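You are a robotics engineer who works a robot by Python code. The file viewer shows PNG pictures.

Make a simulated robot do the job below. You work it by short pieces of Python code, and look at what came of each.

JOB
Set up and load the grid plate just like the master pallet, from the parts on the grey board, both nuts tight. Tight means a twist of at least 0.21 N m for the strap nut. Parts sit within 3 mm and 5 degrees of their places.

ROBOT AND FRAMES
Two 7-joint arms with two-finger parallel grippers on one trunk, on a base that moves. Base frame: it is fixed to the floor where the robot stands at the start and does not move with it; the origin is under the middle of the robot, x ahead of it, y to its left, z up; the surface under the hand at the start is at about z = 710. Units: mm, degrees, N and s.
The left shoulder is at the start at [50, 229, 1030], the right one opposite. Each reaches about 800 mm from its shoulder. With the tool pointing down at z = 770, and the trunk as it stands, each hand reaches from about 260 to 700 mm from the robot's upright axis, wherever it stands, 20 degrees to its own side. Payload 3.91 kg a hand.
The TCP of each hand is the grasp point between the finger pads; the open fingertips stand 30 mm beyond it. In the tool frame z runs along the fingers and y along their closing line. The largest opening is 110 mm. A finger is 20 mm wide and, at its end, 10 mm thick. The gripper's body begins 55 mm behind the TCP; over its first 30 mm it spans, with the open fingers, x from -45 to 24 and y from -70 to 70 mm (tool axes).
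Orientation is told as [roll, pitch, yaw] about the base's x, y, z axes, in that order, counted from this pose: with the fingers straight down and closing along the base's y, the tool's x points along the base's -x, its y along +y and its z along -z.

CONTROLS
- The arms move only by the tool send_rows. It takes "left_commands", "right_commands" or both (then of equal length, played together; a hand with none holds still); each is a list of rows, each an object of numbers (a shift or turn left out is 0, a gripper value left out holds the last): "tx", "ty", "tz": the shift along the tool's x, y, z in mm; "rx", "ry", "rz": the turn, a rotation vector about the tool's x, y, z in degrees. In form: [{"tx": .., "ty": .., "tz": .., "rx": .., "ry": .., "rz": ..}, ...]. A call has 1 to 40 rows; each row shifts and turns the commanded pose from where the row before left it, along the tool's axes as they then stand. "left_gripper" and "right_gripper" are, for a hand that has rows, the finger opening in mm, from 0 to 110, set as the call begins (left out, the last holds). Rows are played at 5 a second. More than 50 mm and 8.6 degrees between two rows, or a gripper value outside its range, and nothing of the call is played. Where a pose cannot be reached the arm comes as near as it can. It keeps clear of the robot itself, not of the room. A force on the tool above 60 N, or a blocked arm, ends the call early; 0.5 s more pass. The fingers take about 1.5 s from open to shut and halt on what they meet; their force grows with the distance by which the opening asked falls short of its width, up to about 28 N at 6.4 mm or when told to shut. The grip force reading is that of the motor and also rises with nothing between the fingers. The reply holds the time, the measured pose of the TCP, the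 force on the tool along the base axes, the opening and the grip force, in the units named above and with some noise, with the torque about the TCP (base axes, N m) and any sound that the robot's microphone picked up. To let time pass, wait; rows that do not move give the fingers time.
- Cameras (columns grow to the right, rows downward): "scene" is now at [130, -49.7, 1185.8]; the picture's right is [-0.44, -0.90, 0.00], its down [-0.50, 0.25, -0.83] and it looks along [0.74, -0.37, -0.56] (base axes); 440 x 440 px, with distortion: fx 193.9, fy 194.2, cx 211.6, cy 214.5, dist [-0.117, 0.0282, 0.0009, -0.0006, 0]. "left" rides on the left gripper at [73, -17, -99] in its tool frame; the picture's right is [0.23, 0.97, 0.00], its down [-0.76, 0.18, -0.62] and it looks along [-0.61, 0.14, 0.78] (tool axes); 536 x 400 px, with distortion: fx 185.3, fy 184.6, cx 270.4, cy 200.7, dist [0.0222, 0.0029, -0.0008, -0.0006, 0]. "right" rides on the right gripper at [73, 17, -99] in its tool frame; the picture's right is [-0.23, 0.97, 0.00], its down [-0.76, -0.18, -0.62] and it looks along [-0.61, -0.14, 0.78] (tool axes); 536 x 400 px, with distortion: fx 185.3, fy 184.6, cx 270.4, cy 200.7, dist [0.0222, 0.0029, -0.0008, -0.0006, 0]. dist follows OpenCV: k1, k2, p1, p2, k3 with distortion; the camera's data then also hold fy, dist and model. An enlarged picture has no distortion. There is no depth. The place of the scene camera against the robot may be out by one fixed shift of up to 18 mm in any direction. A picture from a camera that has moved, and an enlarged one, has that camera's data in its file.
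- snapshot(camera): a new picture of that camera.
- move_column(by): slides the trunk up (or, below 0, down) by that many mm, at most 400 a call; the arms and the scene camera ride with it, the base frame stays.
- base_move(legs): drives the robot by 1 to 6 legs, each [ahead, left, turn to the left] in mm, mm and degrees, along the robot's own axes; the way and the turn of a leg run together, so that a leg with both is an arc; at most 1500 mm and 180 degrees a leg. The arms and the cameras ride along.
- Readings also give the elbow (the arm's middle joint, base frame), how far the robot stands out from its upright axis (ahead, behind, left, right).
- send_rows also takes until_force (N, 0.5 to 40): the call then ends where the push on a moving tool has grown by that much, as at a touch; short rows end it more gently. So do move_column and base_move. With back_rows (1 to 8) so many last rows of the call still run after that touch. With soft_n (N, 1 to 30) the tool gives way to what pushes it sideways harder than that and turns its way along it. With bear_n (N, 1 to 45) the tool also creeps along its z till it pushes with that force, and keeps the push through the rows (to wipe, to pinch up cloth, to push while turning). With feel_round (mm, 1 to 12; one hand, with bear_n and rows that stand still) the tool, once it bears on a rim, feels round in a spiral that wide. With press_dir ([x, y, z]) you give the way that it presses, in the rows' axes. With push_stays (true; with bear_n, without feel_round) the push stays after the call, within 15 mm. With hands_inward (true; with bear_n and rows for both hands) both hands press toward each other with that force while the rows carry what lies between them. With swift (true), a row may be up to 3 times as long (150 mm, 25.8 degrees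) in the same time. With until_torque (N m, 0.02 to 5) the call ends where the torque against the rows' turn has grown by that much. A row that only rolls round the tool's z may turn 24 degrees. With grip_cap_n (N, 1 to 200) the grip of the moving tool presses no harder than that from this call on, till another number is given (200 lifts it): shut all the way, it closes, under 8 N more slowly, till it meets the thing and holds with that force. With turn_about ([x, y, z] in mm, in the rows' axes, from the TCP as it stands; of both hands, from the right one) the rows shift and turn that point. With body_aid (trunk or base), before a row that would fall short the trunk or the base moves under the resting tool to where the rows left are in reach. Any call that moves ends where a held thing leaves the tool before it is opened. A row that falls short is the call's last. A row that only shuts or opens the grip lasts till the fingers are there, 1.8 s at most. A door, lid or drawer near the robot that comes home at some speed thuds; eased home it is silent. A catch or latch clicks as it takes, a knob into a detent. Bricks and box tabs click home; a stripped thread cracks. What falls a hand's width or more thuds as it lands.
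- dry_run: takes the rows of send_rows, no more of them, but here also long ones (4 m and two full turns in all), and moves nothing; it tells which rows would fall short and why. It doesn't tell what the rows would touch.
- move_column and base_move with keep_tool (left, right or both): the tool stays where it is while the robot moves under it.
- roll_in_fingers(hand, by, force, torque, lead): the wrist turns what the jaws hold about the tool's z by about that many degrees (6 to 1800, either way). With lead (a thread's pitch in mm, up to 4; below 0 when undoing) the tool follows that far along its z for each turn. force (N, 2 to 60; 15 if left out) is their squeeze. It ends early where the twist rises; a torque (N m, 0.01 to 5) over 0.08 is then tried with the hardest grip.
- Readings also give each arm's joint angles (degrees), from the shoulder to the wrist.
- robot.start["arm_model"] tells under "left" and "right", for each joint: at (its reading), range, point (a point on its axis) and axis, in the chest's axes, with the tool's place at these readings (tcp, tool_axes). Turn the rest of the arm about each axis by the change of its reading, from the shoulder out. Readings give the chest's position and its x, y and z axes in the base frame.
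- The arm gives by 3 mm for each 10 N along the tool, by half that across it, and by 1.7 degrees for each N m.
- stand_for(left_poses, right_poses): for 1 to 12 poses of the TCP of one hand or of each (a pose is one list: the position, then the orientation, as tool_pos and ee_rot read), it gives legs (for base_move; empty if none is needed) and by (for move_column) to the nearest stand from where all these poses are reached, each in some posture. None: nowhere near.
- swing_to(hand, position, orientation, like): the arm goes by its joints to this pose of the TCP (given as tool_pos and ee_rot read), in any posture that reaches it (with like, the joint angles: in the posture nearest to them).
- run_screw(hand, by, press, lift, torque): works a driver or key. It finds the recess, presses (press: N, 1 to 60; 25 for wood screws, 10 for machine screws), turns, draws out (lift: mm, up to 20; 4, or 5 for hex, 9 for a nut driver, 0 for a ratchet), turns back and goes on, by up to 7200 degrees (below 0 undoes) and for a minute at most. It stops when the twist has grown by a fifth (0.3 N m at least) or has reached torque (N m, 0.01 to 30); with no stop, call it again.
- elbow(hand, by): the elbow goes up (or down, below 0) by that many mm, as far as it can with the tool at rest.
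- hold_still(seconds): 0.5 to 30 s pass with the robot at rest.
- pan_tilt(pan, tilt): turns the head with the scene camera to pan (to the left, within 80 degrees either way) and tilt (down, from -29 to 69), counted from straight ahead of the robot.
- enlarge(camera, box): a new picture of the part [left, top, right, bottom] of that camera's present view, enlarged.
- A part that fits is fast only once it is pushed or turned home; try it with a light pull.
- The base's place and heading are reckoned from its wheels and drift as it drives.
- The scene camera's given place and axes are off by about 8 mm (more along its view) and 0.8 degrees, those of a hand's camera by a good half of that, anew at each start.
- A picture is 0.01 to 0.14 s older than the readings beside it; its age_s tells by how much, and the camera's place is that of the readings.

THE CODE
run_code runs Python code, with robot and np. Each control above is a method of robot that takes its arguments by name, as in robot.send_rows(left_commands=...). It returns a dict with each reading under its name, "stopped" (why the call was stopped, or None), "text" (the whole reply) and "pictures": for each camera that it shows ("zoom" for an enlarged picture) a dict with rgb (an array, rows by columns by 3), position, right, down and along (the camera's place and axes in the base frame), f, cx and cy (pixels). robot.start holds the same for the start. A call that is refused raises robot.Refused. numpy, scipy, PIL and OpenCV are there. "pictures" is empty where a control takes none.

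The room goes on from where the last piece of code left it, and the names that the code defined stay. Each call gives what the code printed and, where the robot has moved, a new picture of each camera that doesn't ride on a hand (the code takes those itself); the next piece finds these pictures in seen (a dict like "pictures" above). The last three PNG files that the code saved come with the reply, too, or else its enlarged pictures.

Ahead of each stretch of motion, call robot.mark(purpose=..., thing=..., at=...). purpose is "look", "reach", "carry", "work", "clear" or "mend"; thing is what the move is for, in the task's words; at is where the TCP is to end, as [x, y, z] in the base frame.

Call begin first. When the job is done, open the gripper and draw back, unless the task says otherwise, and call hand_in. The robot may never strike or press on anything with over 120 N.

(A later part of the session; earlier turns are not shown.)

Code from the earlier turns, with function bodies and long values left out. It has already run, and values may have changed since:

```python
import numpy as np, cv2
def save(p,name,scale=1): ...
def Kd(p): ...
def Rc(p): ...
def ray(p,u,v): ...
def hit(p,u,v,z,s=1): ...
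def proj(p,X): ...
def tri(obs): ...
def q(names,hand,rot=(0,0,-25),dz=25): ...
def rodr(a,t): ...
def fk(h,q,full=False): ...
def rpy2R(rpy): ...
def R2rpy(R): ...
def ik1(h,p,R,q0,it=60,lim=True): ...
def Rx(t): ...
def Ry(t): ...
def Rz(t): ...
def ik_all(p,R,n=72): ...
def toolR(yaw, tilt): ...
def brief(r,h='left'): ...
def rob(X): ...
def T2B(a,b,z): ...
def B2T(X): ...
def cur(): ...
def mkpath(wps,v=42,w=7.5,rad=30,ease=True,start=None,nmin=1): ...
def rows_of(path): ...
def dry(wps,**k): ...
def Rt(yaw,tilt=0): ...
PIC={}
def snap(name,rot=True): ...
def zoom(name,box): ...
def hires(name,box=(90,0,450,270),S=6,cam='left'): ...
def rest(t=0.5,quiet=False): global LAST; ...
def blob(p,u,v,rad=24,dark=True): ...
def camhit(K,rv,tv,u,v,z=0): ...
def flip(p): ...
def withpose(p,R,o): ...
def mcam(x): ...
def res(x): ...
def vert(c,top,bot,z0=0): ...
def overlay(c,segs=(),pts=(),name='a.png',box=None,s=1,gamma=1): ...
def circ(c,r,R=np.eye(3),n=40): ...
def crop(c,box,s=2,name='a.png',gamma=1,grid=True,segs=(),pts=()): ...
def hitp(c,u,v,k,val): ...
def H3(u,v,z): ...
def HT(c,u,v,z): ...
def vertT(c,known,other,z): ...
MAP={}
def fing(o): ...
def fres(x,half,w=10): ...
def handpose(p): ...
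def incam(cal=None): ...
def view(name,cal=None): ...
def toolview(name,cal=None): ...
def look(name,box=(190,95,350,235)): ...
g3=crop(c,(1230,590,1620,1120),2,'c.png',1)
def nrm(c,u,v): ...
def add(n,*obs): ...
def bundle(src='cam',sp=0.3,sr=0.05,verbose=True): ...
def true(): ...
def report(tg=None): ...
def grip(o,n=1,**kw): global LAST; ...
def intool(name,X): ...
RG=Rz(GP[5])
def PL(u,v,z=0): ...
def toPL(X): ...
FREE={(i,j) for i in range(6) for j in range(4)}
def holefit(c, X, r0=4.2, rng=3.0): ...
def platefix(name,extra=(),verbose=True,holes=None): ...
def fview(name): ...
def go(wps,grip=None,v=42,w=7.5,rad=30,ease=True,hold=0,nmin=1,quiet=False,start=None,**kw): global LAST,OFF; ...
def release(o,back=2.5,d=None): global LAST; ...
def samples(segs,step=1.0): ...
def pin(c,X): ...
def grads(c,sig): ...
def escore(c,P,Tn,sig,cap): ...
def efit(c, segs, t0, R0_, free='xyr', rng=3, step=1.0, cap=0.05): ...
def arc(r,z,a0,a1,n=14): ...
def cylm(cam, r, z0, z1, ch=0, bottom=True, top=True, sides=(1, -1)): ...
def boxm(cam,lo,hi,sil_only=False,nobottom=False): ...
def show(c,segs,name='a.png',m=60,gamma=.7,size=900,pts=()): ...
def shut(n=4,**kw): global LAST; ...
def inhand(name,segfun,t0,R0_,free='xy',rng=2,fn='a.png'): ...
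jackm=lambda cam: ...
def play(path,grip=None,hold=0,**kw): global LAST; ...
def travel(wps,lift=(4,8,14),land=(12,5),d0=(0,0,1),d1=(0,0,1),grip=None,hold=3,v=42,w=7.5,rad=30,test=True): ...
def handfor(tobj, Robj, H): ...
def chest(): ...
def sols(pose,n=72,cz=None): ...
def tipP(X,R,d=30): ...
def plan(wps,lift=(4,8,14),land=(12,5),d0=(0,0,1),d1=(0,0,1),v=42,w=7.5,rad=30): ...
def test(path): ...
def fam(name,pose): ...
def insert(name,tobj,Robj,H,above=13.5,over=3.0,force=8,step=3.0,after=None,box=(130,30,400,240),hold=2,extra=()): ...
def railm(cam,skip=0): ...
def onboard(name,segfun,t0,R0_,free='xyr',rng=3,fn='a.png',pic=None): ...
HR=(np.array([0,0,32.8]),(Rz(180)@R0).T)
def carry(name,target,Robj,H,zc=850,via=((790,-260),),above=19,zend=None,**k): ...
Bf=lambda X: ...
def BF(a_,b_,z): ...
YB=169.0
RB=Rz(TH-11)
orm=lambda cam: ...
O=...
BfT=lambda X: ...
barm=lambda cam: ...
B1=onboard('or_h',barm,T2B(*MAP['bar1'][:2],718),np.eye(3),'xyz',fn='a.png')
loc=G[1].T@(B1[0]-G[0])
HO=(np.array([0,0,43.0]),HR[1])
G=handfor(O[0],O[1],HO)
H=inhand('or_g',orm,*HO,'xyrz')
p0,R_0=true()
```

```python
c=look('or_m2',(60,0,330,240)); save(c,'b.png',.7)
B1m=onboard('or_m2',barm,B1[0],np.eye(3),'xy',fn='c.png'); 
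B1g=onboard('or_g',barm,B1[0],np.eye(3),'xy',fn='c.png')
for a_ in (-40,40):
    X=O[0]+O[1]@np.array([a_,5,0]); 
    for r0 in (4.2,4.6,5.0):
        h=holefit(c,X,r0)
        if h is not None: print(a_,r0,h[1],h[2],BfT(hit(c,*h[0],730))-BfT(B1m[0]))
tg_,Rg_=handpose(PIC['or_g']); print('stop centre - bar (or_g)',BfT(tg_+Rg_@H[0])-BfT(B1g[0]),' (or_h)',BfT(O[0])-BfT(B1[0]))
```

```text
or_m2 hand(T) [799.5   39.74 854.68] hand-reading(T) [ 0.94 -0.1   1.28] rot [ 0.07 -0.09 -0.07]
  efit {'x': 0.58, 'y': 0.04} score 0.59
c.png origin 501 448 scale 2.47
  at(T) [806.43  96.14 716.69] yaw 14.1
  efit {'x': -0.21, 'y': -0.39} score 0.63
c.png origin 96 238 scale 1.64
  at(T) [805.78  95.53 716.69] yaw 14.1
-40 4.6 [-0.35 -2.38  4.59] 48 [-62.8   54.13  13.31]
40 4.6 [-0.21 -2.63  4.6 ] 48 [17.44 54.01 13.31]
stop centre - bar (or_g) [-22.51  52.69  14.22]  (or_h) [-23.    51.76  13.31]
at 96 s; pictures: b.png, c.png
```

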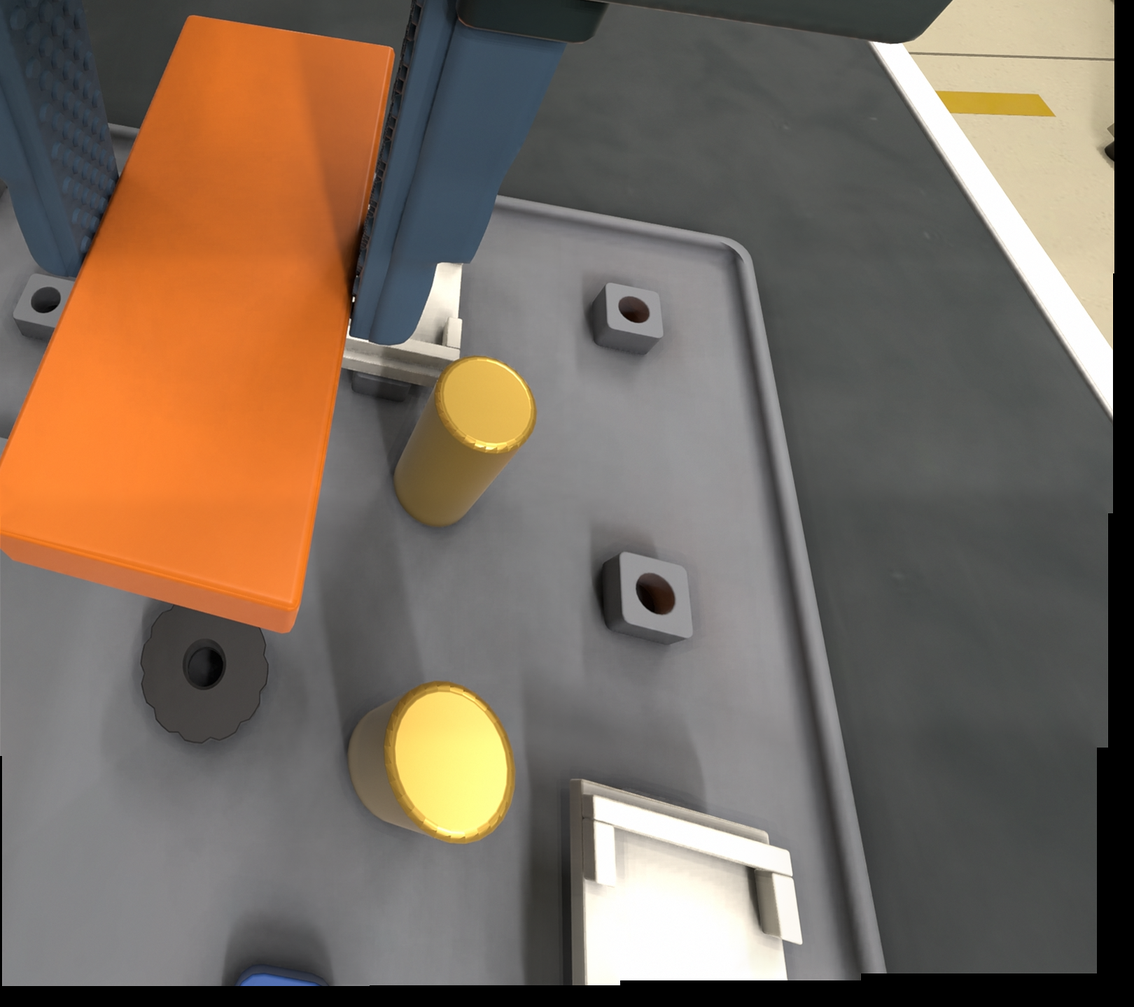

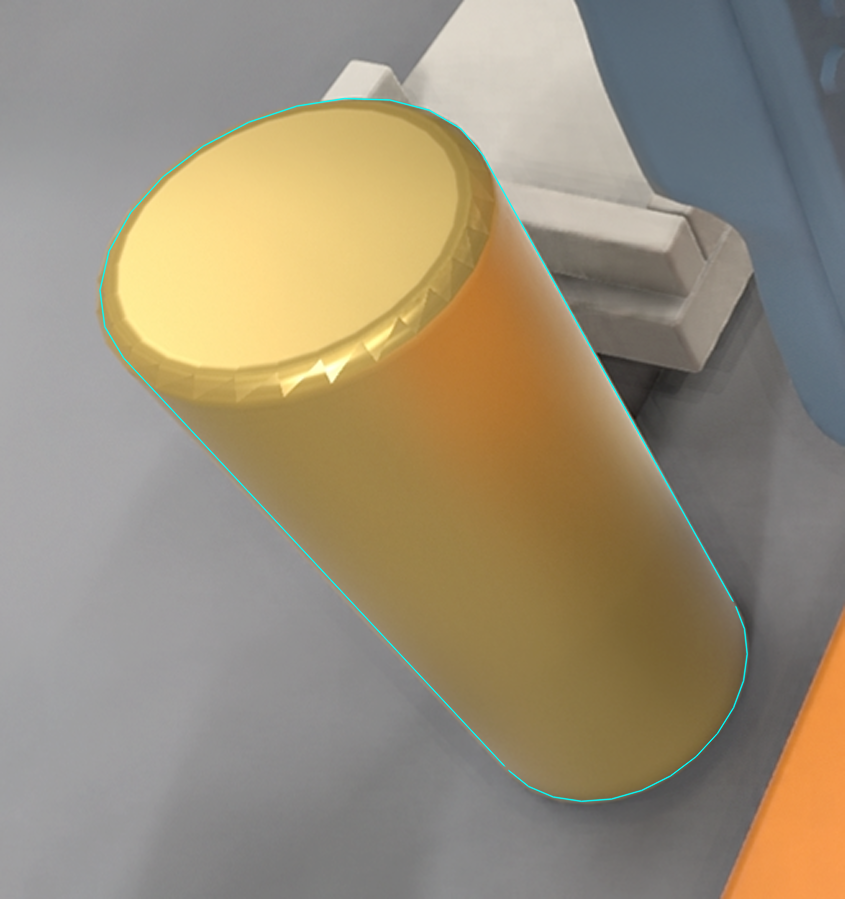

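```python
OW=22.8; p0,R_0=true(); hov=handfor(PL(40,-3.1,19),RG,H)
if travel([(T2B(800,-180,850),hov[1]),(np.r_[hov[0][:2],835],hov[1]),hov],lift=()):
    look('or_p',(90,0,440,250)); platefix('or_p'); H=inhand('or_p',orm,*H,'xyrzp',0)
    c=fview('or_p'); overlay(c,[circ(PL(40*i,-40*j),4.2) for i,j in FREE]+[np.array(s)@RG.T+PL(40,v_) for v_ in (-40,-80) for s in railm(RG.T@(c['position']-PL(40,v_)))],name='b.png',s=.55);
```

```text
t=99.2 at(T)=[ 710.32 -351.32  788.18] F(T)=[-0.02 -0.32 -0.9 ] Tq=[0.0, 0.02, -0.02] open=45.4 grip=27.7 q=[-28 134 -36  96 -24  36  54] Ez=1209
   err(T)=[-2.23  0.2   0.59] rot=[ 0.01  0.14 -0.14]
or_p hand(T) [ 710.32 -351.32  788.18] hand-reading(T) [-0.32  0.97  1.08] rot [0.02 0.04 0.11]
 platefix or_p: [(1, 3), (2, 3), (3, 0), (3, 1), (3, 2)] r=4.17 corr(T)=[ 0.63 -0.59  0.66] rot=[-0.02 -0.03 -0.03] rms=0.07px  hand(PL)=[38.9  -3.7  63.03]
  efit {'x': -0.16, 'y': -0.15, 'r': -0.15, 'z': -0.56, 'p': 0.52} score 0.73
a.png origin 559 19 scale 0.89
  in hand [-0.67 -0.06 43.35] rot [-0.    0.52 -0.15]
at 99 s; pictures: scene, a.png, b.png
```

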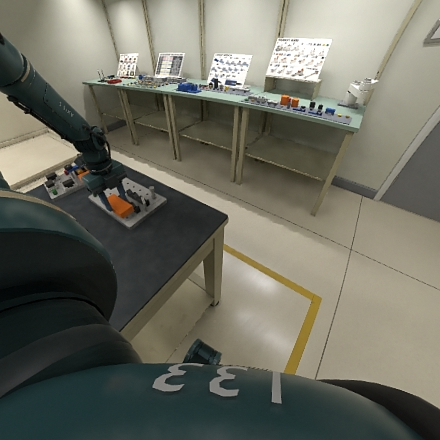

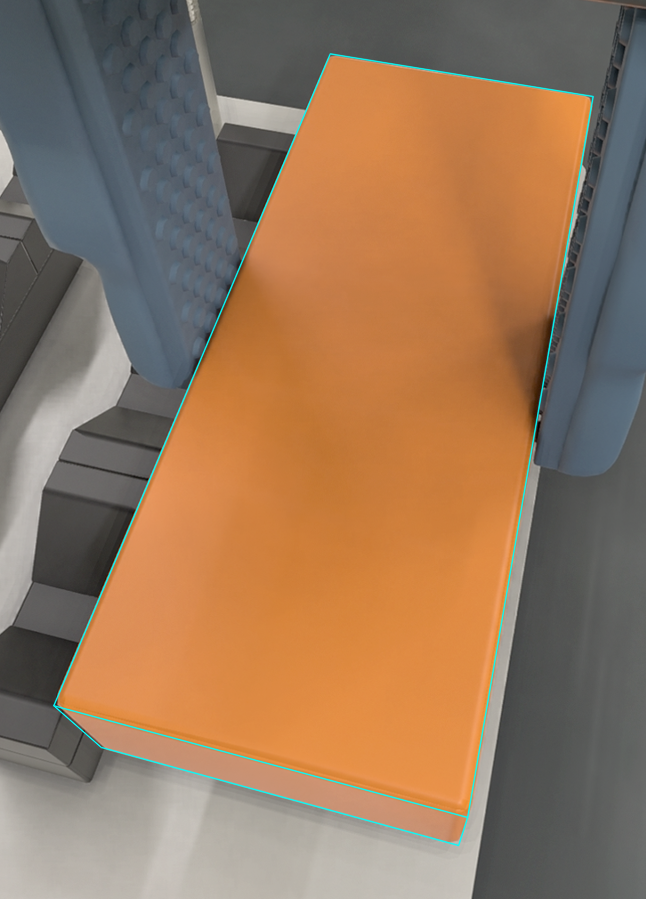

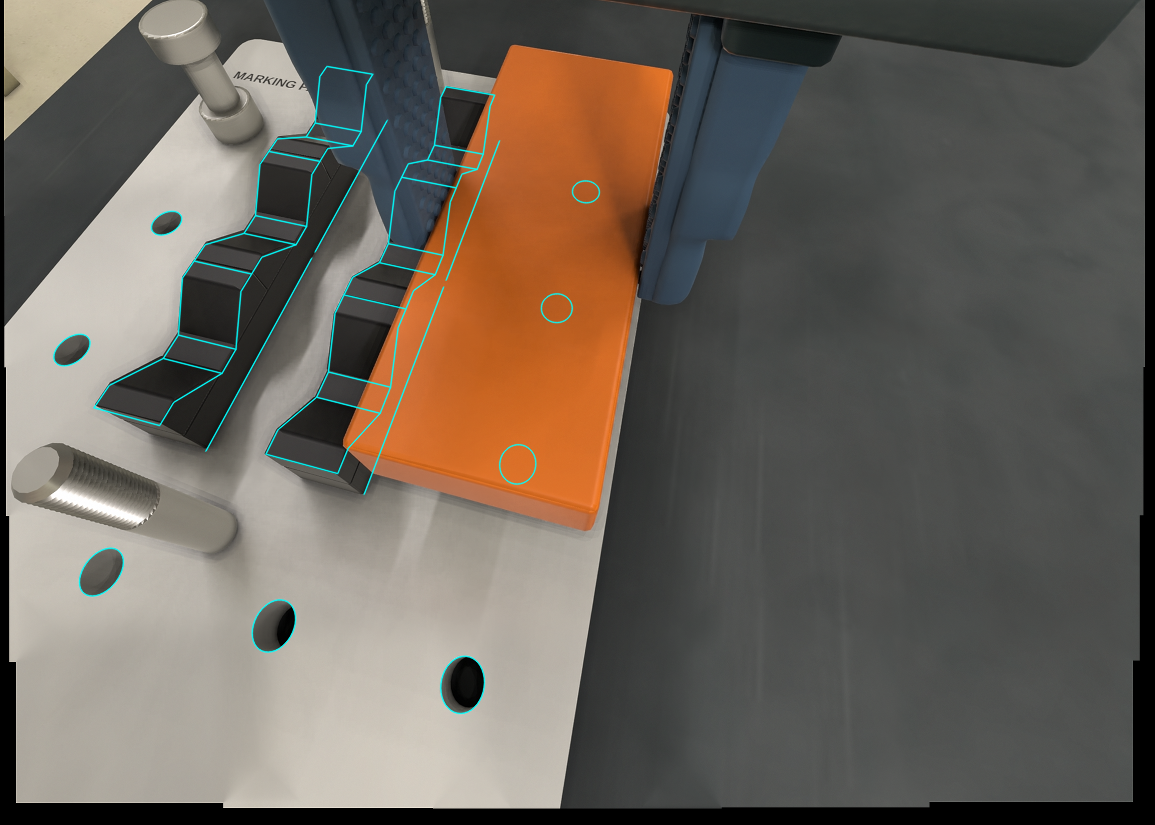

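```python
insert('or_p',PL(40,-3.1,5.4),RG,H,above=8,over=0,step=2,force=5,after='or_p2',box=(90,0,440,250),hold=3)
```

```text
t=101.2 at(T)=[ 711.69 -350.3   774.28] F(T)=[-0.27  0.24 -1.  ] Tq=[-0.01, -0.01, -0.01] open=45.4 grip=27.9 q=[-30 134 -35  96 -24  34  54] Ez=1201
or_p2 hand(T) [ 711.69 -350.3   774.29] hand-reading(T) [-0.21  1.67  1.59] rot [-0.06  0.11  0.08]
 platefix or_p2: [(1, 3), (3, 0), (3, 1)] r=4.18 corr(T)=[ 0.64 -1.05  0.03] rot=[-0.   -0.01 -0.02] rms=0.02px  hand(PL)=[40.29 -3.15 48.52]
  object at [40.09 -3.23  5.16] wanted [40.  -3.1  5.4] rot err [-0.18 -0.1   0.16]
at 101 s; pictures: scene, 749_zoom.png, 750_zoom.png, 751_zoom.png
```

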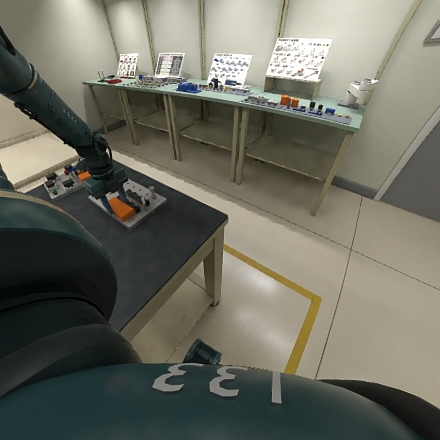

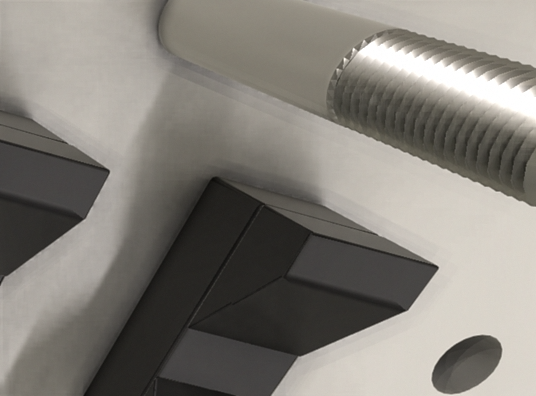

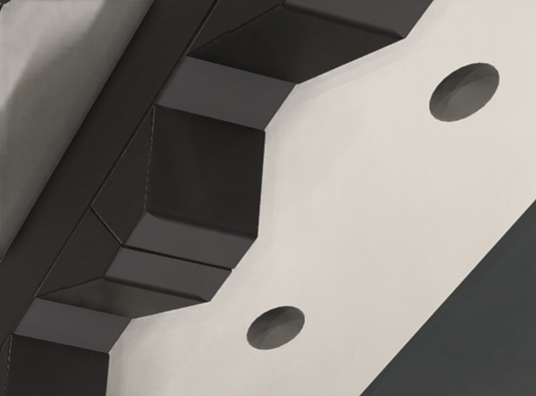

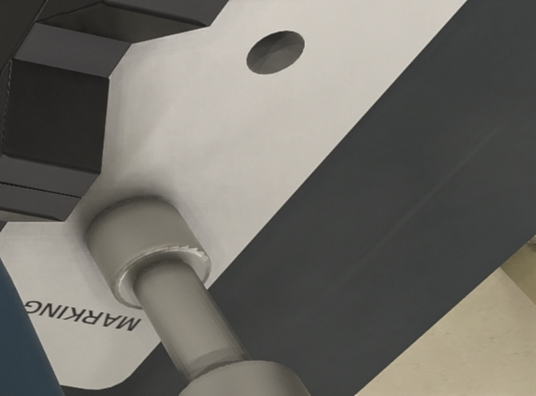

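```python
robot.mark(purpose='clear',thing='orange stop',at=PL(40,-3,49).tolist())
LAST=robot.send_rows(left_commands=[{'tx':0}]*4,left_gripper=53); report()
look('or_p3',(90,0,440,250)); platefix('or_p3'); c=fview('or_p3')
t,R,S=efit(c,orm(RG.T@(c['position']-PL(40,-3.1))),PL(40,-3.1),RG,'xzyrp',2); show(c,S); print(toPL(t))
```

```text
t=102.5 at(T)=[ 711.68 -350.07  774.75] F(T)=[-0.12  0.07  1.4 ] Tq=[-0.01, 0.02, 0.04] open=53.3 grip=0.1 q=[-30 134 -36  96 -24  34  54] Ez=1201
or_p3 hand(T) [ 711.68 -350.07  774.75] hand-reading(T) [-0.19  2.63  0.65] rot [-0.06  0.18  0.1 ]
 platefix or_p3: [(1, 3), (3, 0), (3, 1)] r=4.18 corr(T)=[ 0.6  -1.    0.11] rot=[-0.01 -0.   -0.03] rms=0.04px  hand(PL)=[40.25 -2.87 49.06]
  efit {'x': 0.02, 'z': -0.56, 'y': -0.06, 'r': 0.19, 'p': 0.15} score 0.68
a.png origin 575 48 scale 0.91
[40.02 -3.16 -0.56]
at 103 s; pictures: scene, a.png
```

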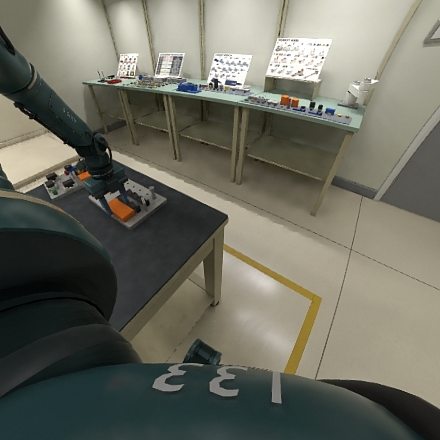

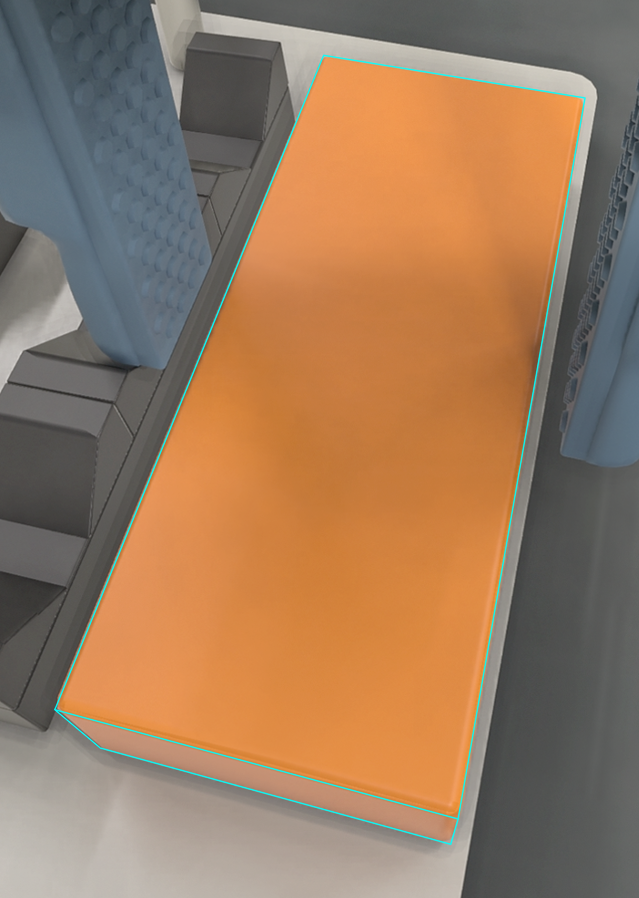

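```python
for i in range(3): FREE.discard((i,0))
cg=dict(g3); vv=view('green_h'); cg['position']=vv['position']; cg['right'],cg['down'],cg['along']=vv['right'],vv['down'],vv['along']
pts={'wall a-,b-':((141,66),14),'wall a-,b+':((652,176),14),'wall a+,b-':((188,810),14),'wall in a-':((146,116),14),'wall in a+':((184,738),14),'stub- in':((197,126),14),'stub- end':((204,250),14),'stub+ end':((230,587),14),'stub b+':((605,221),14),'stub b+ end':((686,361),14),'base a-':((108,67),8),'base a+':((148,861),8),'base bot':((108,868),0),'base bot2':((77,93),0)}
for n,(uv,z_) in pts.items(): print(n,BfT(hit(cg,*uv,730.3+z_))[:2]-[722.4,230.2])
def nestm(cam,skip=0):
    hw=18.3; S=[]
    for sx in (1,-1):
        P=[(24.5,hw),(24.5,-hw),(11.2,-hw),(11.2,-14.3),(20.5,-14.3),(20.5,14.3),(11.2,14.3),(11.2,hw),(24.5,hw)]
        S.append([[sx*x,y,14] for x,y in P])
        if sx*cam[0]>27: S+=[[[sx*27,-hw,0],[sx*27,hw,0]],[[sx*27,-hw,8],[sx*27,hw,8]]]
    for sy in (1,-1):
        if sy*cam[1]>hw: S.append([[-27,sy*hw,0],[27,sy*hw,0]])
        elif not skip: S.append([[-11,sy*hw,8],[11,sy*hw,8]])
    return S
n2=BF(858.9,297.6,730); hov=(n2+[0,0,100],Rt(YB,0)); p0,R_0=true()
robot.mark(purpose='reach',thing='nest',at=(n2+[0,0,32]).tolist())
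if travel([(np.r_[p0[:2],835],R_0),(T2B(800,-200,840),hov[1]),(np.r_[hov[0][:2],840],hov[1]),hov],land=(4,),grip=46):
    look('n2_h',(110,0,420,260)); O=onboard('n2_h',nestm,n2,RB); save(view('n2_h'),'b.png',.6)
    B2=onboard('n2_h',barm,T2B(*MAP['bar2'][:2],717.5),np.eye(3),'xy',fn='c.png'); print(BfT(O[0]),BfT(B2[0]))
```

```text
wall a-,b- [-24.55 -19.3 ]
wall a-,b+ [-24.73  17.65]
wall a+,b- [ 24.35 -19.24]
wall in a- [-20.67 -19.16]
wall in a+ [ 20.36 -19.21]
stub- in [-20.77 -15.42]
stub- end [-11.52 -15.59]
stub+ end [ 10.69 -15.56]
stub b+ [-20.45  13.59]
stub b+ end [-11.5   17.45]
base a- [-26.55 -19.57]
base a+ [ 26.85 -19.68]
base bot [ 26.72 -19.42]
base bot2 [-27.27 -19.23]
t=107.0 at(T)=[901.79 126.8  830.51] F(T)=[-0.34 -0.29 -0.3 ] Tq=[0.01, -0.02, 0.01] open=46.4 grip=0.1 q=[  56  123 -129   41  -22   69  -26] Ez=1109
   err(T)=[ 1.89 -1.44  0.51] rot=[ 0.25  0.24 -0.47]
n2_h hand(T) [901.79 126.81 830.51] hand-reading(T) [0.31 0.9  1.01] rot [-0.01 -0.01 -0.07]
  efit {'x': 0.26, 'y': 1.54, 'r': -0.16} score 0.7
a.png origin 677 458 scale 1.87
  at(T) [900.45 129.71 730.  ] yaw -11.16
  efit {'x': 0.07, 'y': -1.44} score 0.42
c.png origin 460 261 scale 2.2
  at(T) [868.75  80.68 717.5 ] yaw 14.1
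[859.16 299.14 730.  ] [837.4  244.96 717.5 ]
at 107 s; pictures: scene, a.png, b.png, c.png
```

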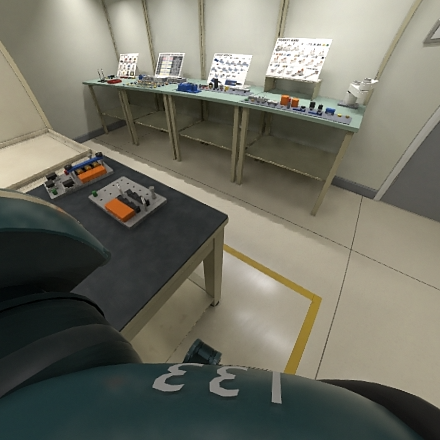

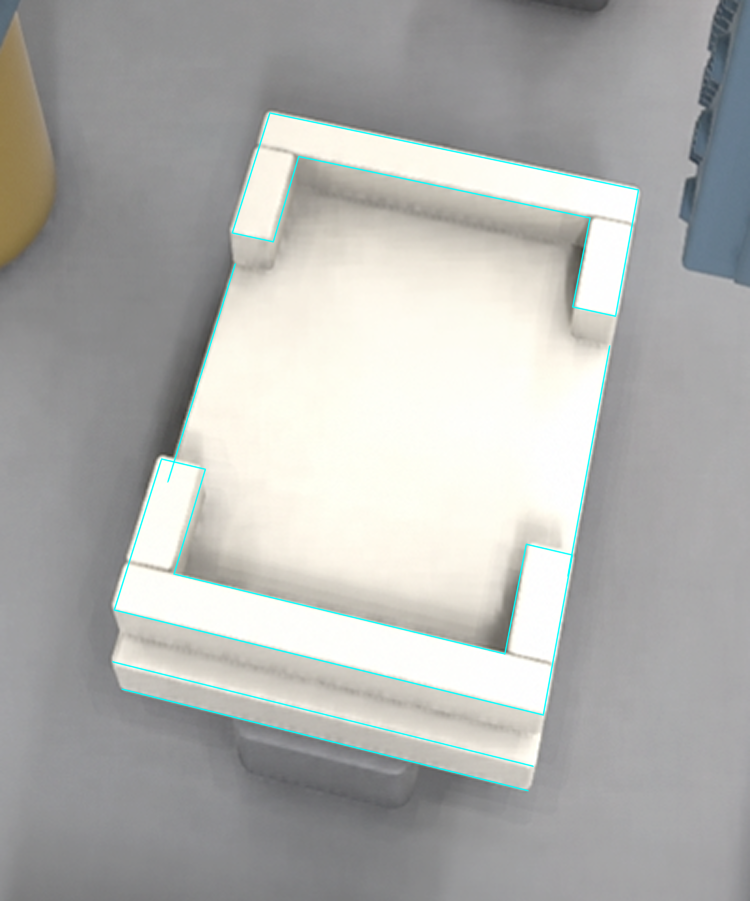

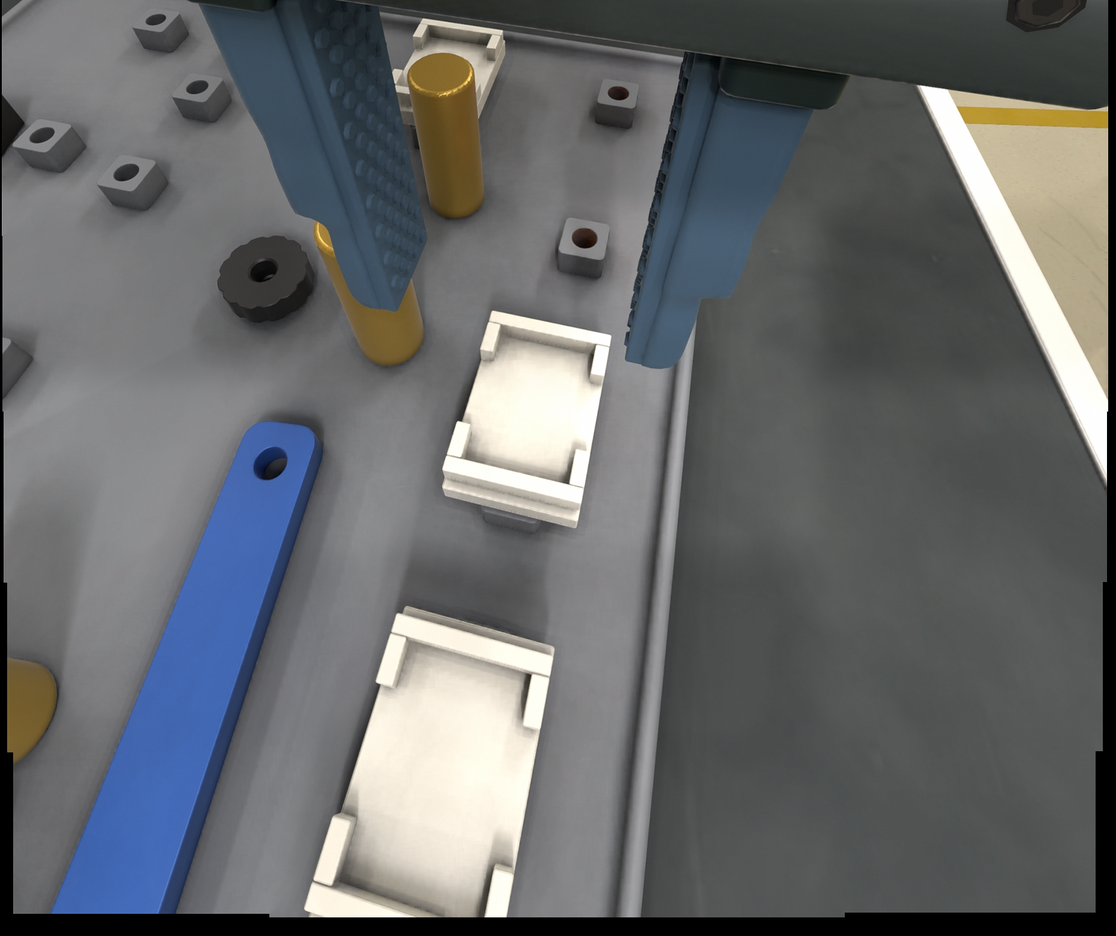

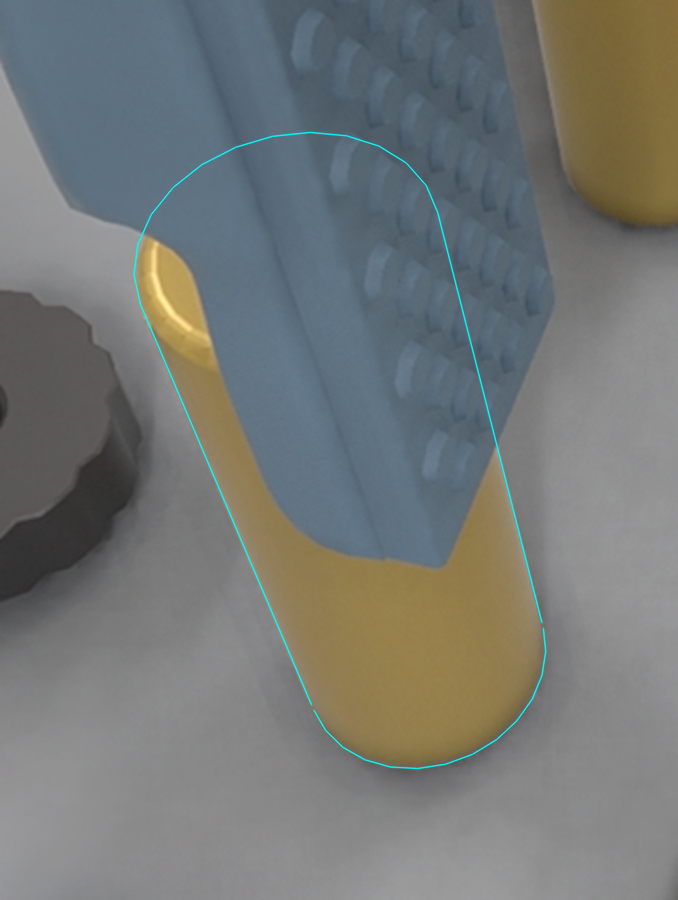

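```python
def nestm(cam,skip=0):
    hw=18.5; S=[]
    for sx in (1,-1):
        P=[(24.6,hw),(24.6,-hw),(11.2,-hw),(11.2,-14.5),(20.6,-14.5),(20.6,14.5),(11.2,14.5),(11.2,hw),(24.6,hw)]
        S.append([[sx*x,y,14] for x,y in P])
        if sx*cam[0]>27: S+=[[[sx*27,-hw,0],[sx*27,hw,0]],[[sx*27,-hw,8],[sx*27,hw,8]]]
    for sy in (1,-1):
        if sy*cam[1]>hw: S.append([[-27,sy*hw,0],[27,sy*hw,0]])
        elif not skip: S.append([[-11,sy*hw,8],[11,sy*hw,8]])
    return S
nestg=lambda cam:nestm(cam,1)
HN=(np.array([0,0,31.9]),HR[1]); G=handfor(O[0],O[1],HN)
go([(G[0]+[0,0,50],G[1]),G],start=handpose(PIC['n2_h']),v=16,rad=10,hold=1)
shut()
look('n2_g',(190,80,350,250)); H=inhand('n2_g',nestg,*HN,'xyrz')
if 35<LAST['left_opening']<39:
    robot.mark(purpose='carry',thing='nest',at=PL(140,0,32).tolist())
    if carry('n2',PL(140,0),RG,H,zc=842,via=((860,-150),),zend=825,rad=16):
        look('n2_p',(130,0,440,250)); platefix('n2_p'); H=inhand('n2_p',nestg,*H,'xyrzp',0)
        c=fview('n2_p'); overlay(c,[circ(PL(40*i,-40*j),4.2) for i,j in FREE],name='b.png',s=.55);
```

```text
t=108.6 at(T)=[899.8  129.51 761.59] F(T)=[ 0.27 -0.65  0.3 ] Tq=[-0.01, 0.01, -0.02] open=46.4 grip=0.1 q=[  74  122 -136   38  -33   65  -23] Ez=1057
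   err(T)=[-0.64 -0.19 -0.31] rot=[-0.05 -0.01  0.29]
t=109.7 at(T)=[899.88 129.64 761.58] F(T)=[-0.44  0.1  -0.6 ] Tq=[0.01, -0.04, 0.02] open=36.0 grip=27.5 q=[  74  122 -136   38  -33   65  -23] Ez=1057
n2_g hand(T) [899.88 129.64 761.57] hand-reading(T) [1.77 1.38 0.37] rot [0.17 0.   0.13]
  efit {'x': 0.36, 'y': -0.06, 'r': 0.41, 'z': 0.22} score 0.64
a.png origin 161 147 scale 1.52
  in hand [ 0.36  0.06 31.68] rot [0.   0.   0.41]
t=114.4 at(T)=[ 813.18 -347.63  777.25] F(T)=[-0.24  0.56 -0.4 ] Tq=[-0.01, 0.02, -0.03] open=36.0 grip=28.0 q=[-19 109 -25  70 -52  58  57] Ez=1113
   err(T)=[1.5  0.35 0.77] rot=[-0.37 -0.05  0.1 ]
n2_p hand(T) [ 813.18 -347.62  777.25] hand-reading(T) [1.78 0.7  2.45] rot [-0.05  0.06  0.08]
 platefix n2_p: [(2, 3), (3, 2), (3, 3), (4, 1), (4, 2), (4, 3), (5, 1), (5, 2)] r=4.20 corr(T)=[-0.87 -0.63 -0.48] rot=[-0.02  0.06  0.03] rms=0.06px  hand(PL)=[140.27  -0.21  50.96]
  efit {'x': 0.03, 'y': 0.06, 'r': -0.07, 'z': 0.11, 'p': -0.14} score 0.61
a.png origin 701 146 scale 1.52
  in hand [ 0.39  0.   31.57] rot [-0.   -0.14 -0.07]
at 114 s; pictures: scene, a.png, b.png
```

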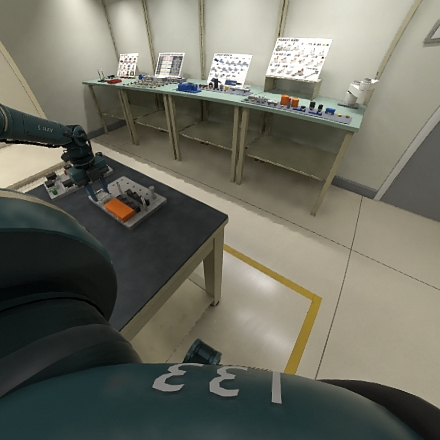

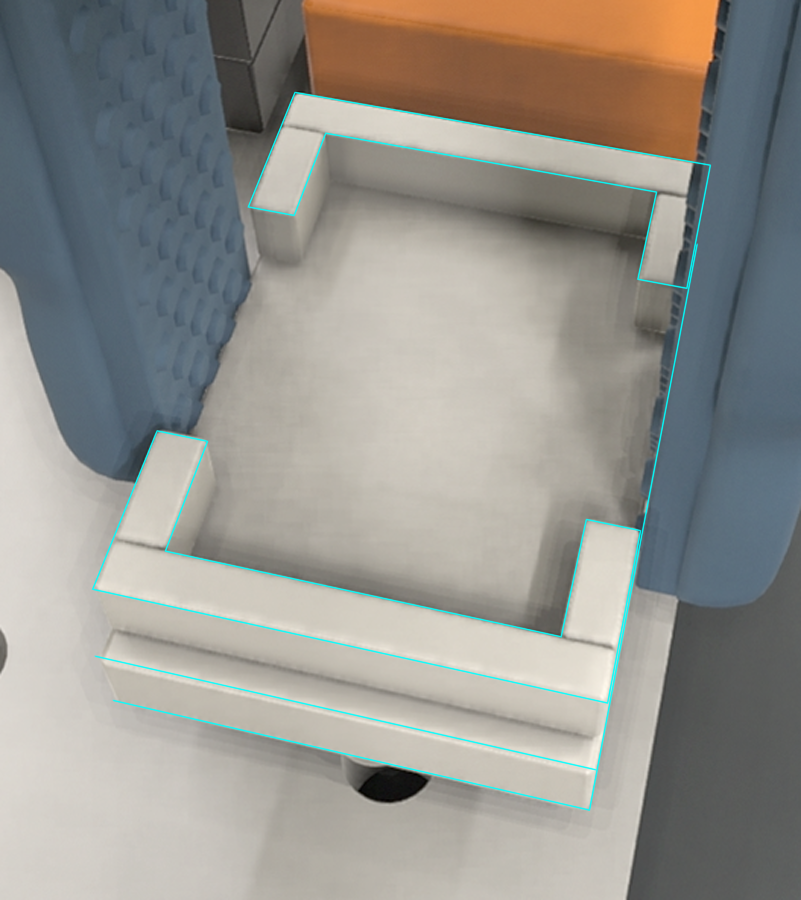

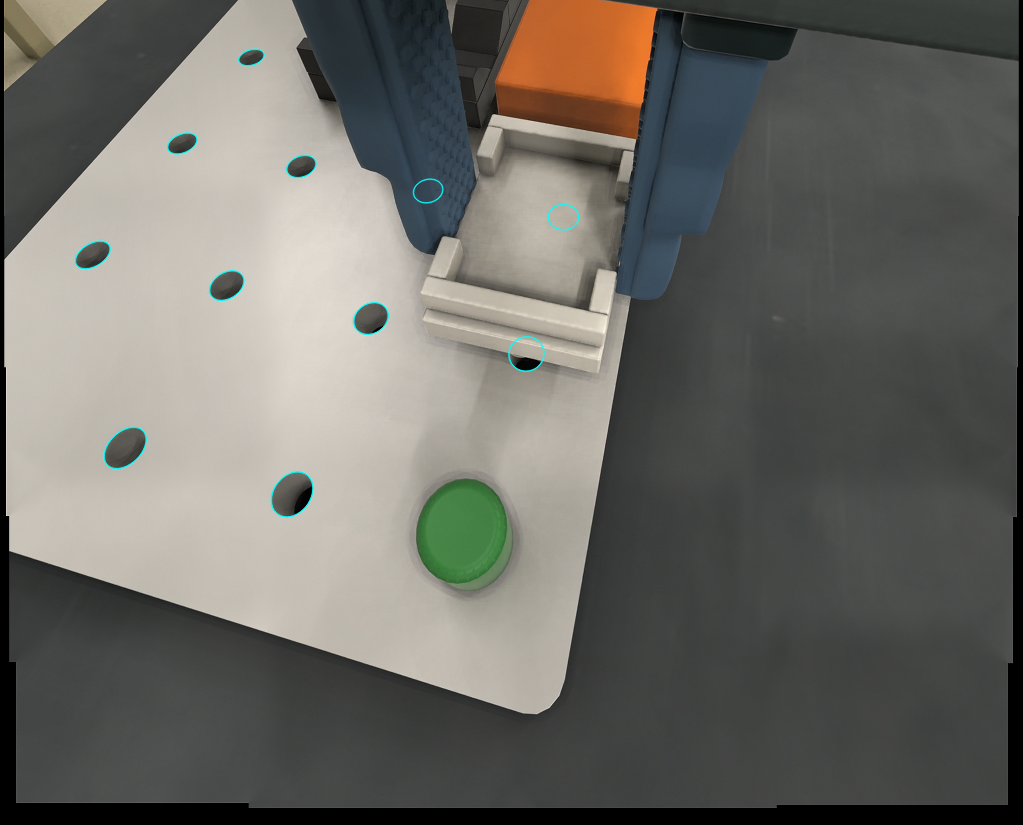

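```python
def seated(name,H,tobj,tol=1.2):
    p,R=PIC[name]['fix']; e=p+R@H[0]-tobj; return abs(e[2])<tol and np.linalg.norm(e[:2])<1.5
def Hgrip(tip,t):
    R=toolR(180,-t); tcp=np.array(tip,float)-30*R[:,2]; return (-R.T@tcp,R.T)
insert('n2_p',PL(140,0),RG,H,after='n2_p2',box=(200,0,440,250),force=13)
if seated('n2_p2',H,PL(140,0)):
    FREE-={(3,0),(4,0)}
    robot.mark(purpose='clear',thing='nest',at=PL(140,0,100).tolist())
    release(46,3)
    n3=BF(940,299,730); HN3=Hgrip((3,0,5.1),20); G=handfor(n3,RB,HN3); hov=(G[0]+[0,0,55],G[1]); p0,R_0=true()
    fam('n3 grip',G); fam('n3 hover',hov); fam('N3',handfor(PL(180,-120),RG,HN3))
    robot.mark(purpose='reach',thing='far nest',at=G[0].tolist())
    if travel([(np.r_[p0[:2],825],R_0),(T2B(880,-150,845),Rt(174,-12)),(np.r_[hov[0][:2],845],hov[1]),hov],land=(4,),grip=46,rad=20):
        look('n3_h',(110,0,420,260)); O=onboard('n3_h',nestm,n3,RB); save(view('n3_h'),'b.png',.6)
```

```text
t=116.7 at(T)=[ 812.12 -347.8   757.69] F(T)=[-1.41  1.5   6.7 ] Tq=[-0.04, 0.1, -0.01] open=36.0 grip=28.0 q=[-24 107 -20  69 -54  57  57] Ez=1100
n2_p2 hand(T) [ 812.12 -347.8   757.69] hand-reading(T) [ 2.12 -0.15  0.89] rot [-0.1   0.08  0.11]
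 platefix n2_p2: [(3, 2), (3, 3), (4, 1), (4, 2), (5, 1)] r=4.18 corr(T)=[-0.11 -0.27  0.5 ] rot=[ 0.02 -0.01  0.  ] rms=0.07px  hand(PL)=[139.97  -0.02  32.39]
  object at [140.39   0.08   0.82] wanted [140.   0.   0.] rot err [ 0.2  -0.19  0.06]
t=117.3 at(T)=[ 812.19 -347.78  757.21] F(T)=[ 0.12 -0.9  -0.8 ] Tq=[-0.01, 0.03, -0.01] open=46.1 grip=0.1 q=[-24 107 -21  69 -54  57  57] Ez=1100
n3 grip      D=600 | m=23 [  92  124 -123   29  -55   56  -23] Ez=-17
n3 hover     D=595 | m=25 [145  98  25  34 -62 -78 128] Ez=-31
N3           D=570 | m=46 [  80   71  -96   50   78  -69 -107] Ez=-23
t=121.8 at(T)=[973.26 114.96 819.7 ] F(T)=[ 0.61 -0.36 -0.1 ] Tq=[0.04, -0.03, -0.02] open=46.1 grip=0.1 q=[  73  124 -122   36  -37   55  -24] Ez=1067
   err(T)=[ 0.6  -0.57  1.41] rot=[-0.06  0.28 -0.18]
n3_h hand(T) [973.26 114.96 819.7 ] hand-reading(T) [0.72 0.59 1.9 ] rot [ 0.1   0.25 -0.15]
  efit {'x': 1.3, 'y': -0.54, 'r': -0.08} score 0.77
a.png origin 695 322 scale 1.92
  at(T) [980.96 113.37 730.  ] yaw -11.08
at 122 s; pictures: scene, a.png, b.png
```

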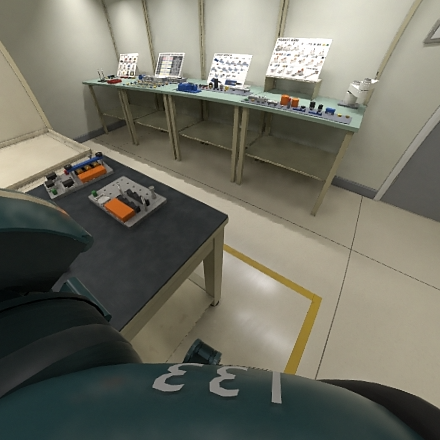

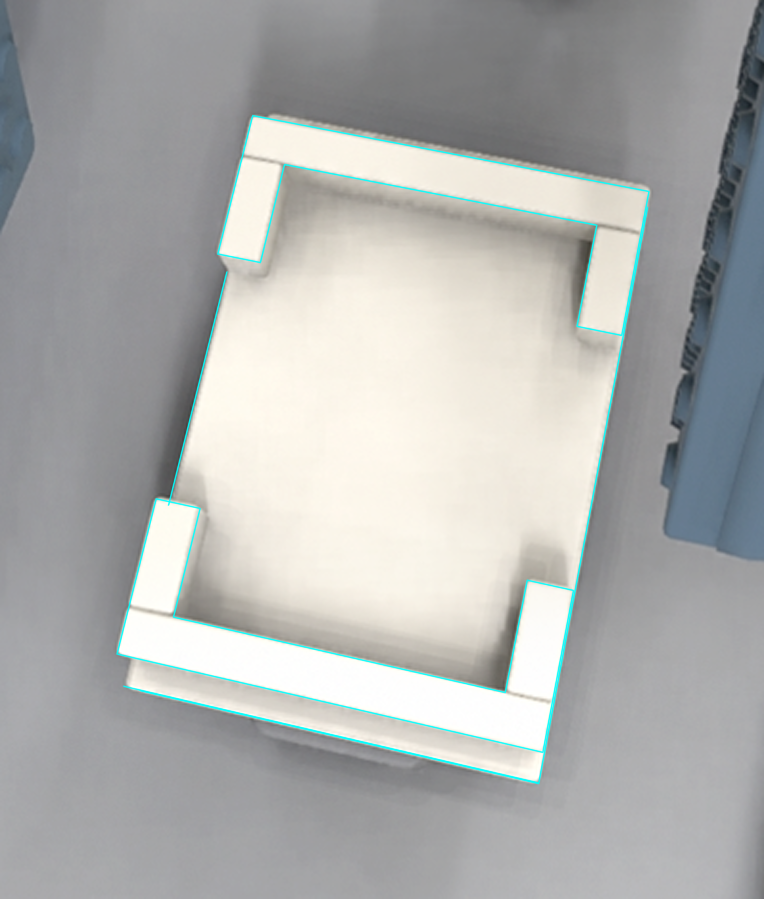

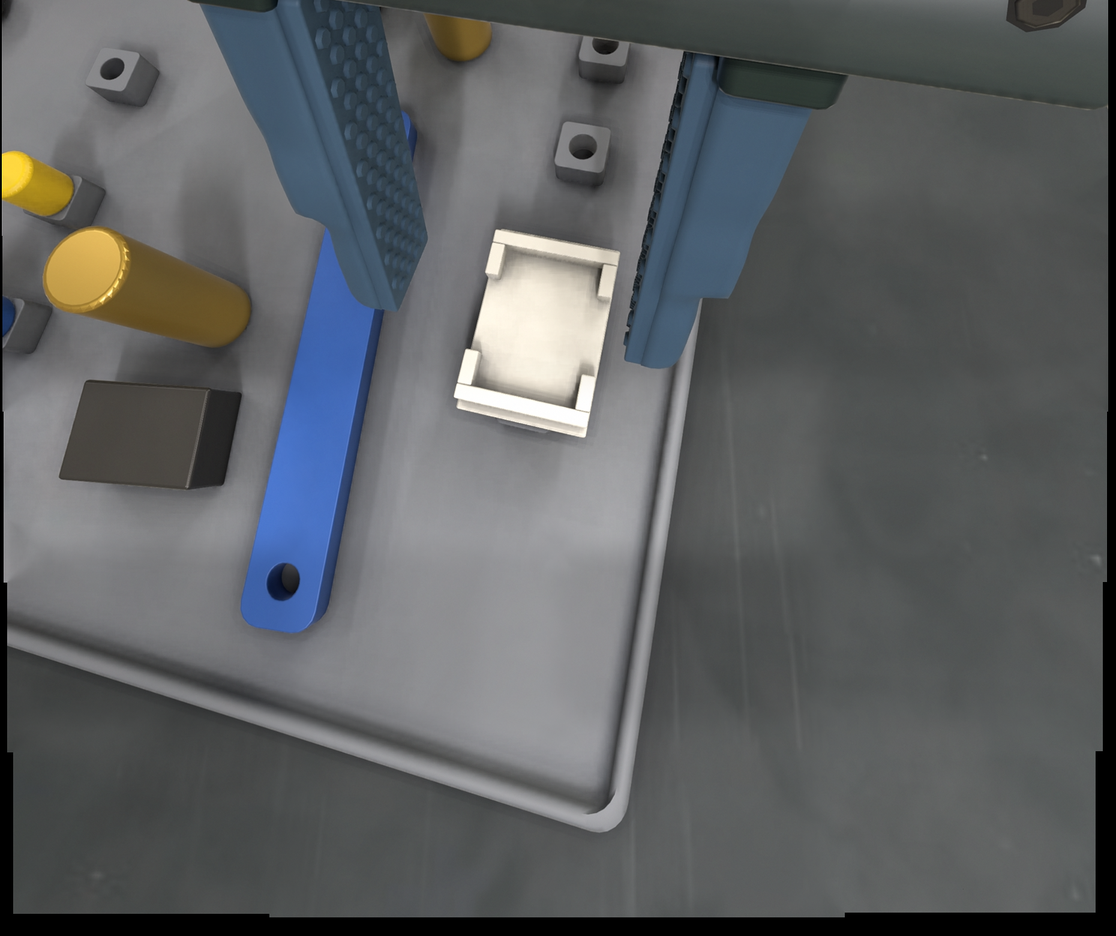

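```python
def descend(name,G,mid=30,grip=None,v=16,d=(0,0,1)):
    st=handpose(PIC[name]); path=mkpath([(G[0]+np.array(d)*mid,G[1]),G],v,7.5,8,True,start=st)
    t=robot.dry_run(left_commands=rows_of(path))['text']
    if 'every row is in reach' not in t: print('NOT MOVED',t); return False
    play(path,grip,hold=1); report(G); return not LAST['stopped']
G=handfor(O[0],O[1],HN3)
if descend('n3_h',G):
    shut()
    look('n3_g',(190,80,350,250)); H=inhand('n3_g',nestg,*HN3,'xyrz')
    if 35<LAST['left_opening']<39:
        robot.mark(purpose='carry',thing='far nest',at=handfor(PL(180,-120),RG,H)[0].tolist())
        if carry('n3',PL(180,-120),RG,H,zc=845,via=((900,-150),),zend=825,rad=16):
            look('n3_p',(90,0,400,250)); platefix('n3_p'); H=inhand('n3_p',nestg,*H,'xyrzp',0)
            c=fview('n3_p'); overlay(c,[circ(PL(40*i,-40*j),4.2) for i,j in FREE],name='b.png',s=.55);
```

```text
t=123.3 at(T)=[976.06 113.79 762.46] F(T)=[-0.58 -0.15  0.5 ] Tq=[-0.01, -0.02, 0.04] open=46.1 grip=0.0 q=[  86  122 -132   30  -39   52  -26] Ez=1025
   err(T)=[ 2.23 -0.98 -0.83] rot=[ 0.12 -0.19 -0.05]
t=124.4 at(T)=[975.92 113.82 762.57] F(T)=[ 0.44 -0.51  0.6 ] Tq=[-0.02, 0.02, 0.04] open=35.9 grip=28.0 q=[  86  122 -132   30  -39   52  -26] Ez=1025
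n3_g hand(T) [975.92 113.83 762.57] hand-reading(T) [ 1.7  -0.45  0.97] rot [-0.15  0.14  0.02]
  efit {'x': -1.52, 'y': -0.03, 'r': 0.31, 'z': 1.23} score 0.73
a.png origin 184 111 scale 1.51
  in hand [-5.57  0.03 32.09] rot [-0.   -0.    0.31]
t=129.7 at(T)=[ 844.44 -466.36  776.24] F(T)=[-1.16  0.12 -1.4 ] Tq=[0.03, 0.04, 0.0] open=35.9 grip=28.1 q=[-63 128  -5  52 -42  46  64] Ez=1099
   err(T)=[-2.04  1.57 -0.62] rot=[ 0.14 -0.2  -0.12]
n3_p hand(T) [ 844.45 -466.36  776.24] hand-reading(T) [0.58 0.94 0.64] rot [0.07 0.09 0.13]
 platefix n3_p: [(3, 1), (3, 3), (4, 1), (5, 1), (5, 2)] r=4.16 corr(T)=[ 1.22 -0.69  0.64] rot=[ 0.01 -0.   -0.03] rms=0.05px  hand(PL)=[ 173.44 -119.06   51.08]
  efit {'x': 0.06, 'y': -0.0, 'r': -0.01, 'z': 0.07, 'p': 0.07} score 0.66
a.png origin 484 111 scale 1.51
  in hand [-5.49  0.03 32.04] rot [ 0.    0.07 -0.01]
at 130 s; pictures: scene, a.png, b.png
```

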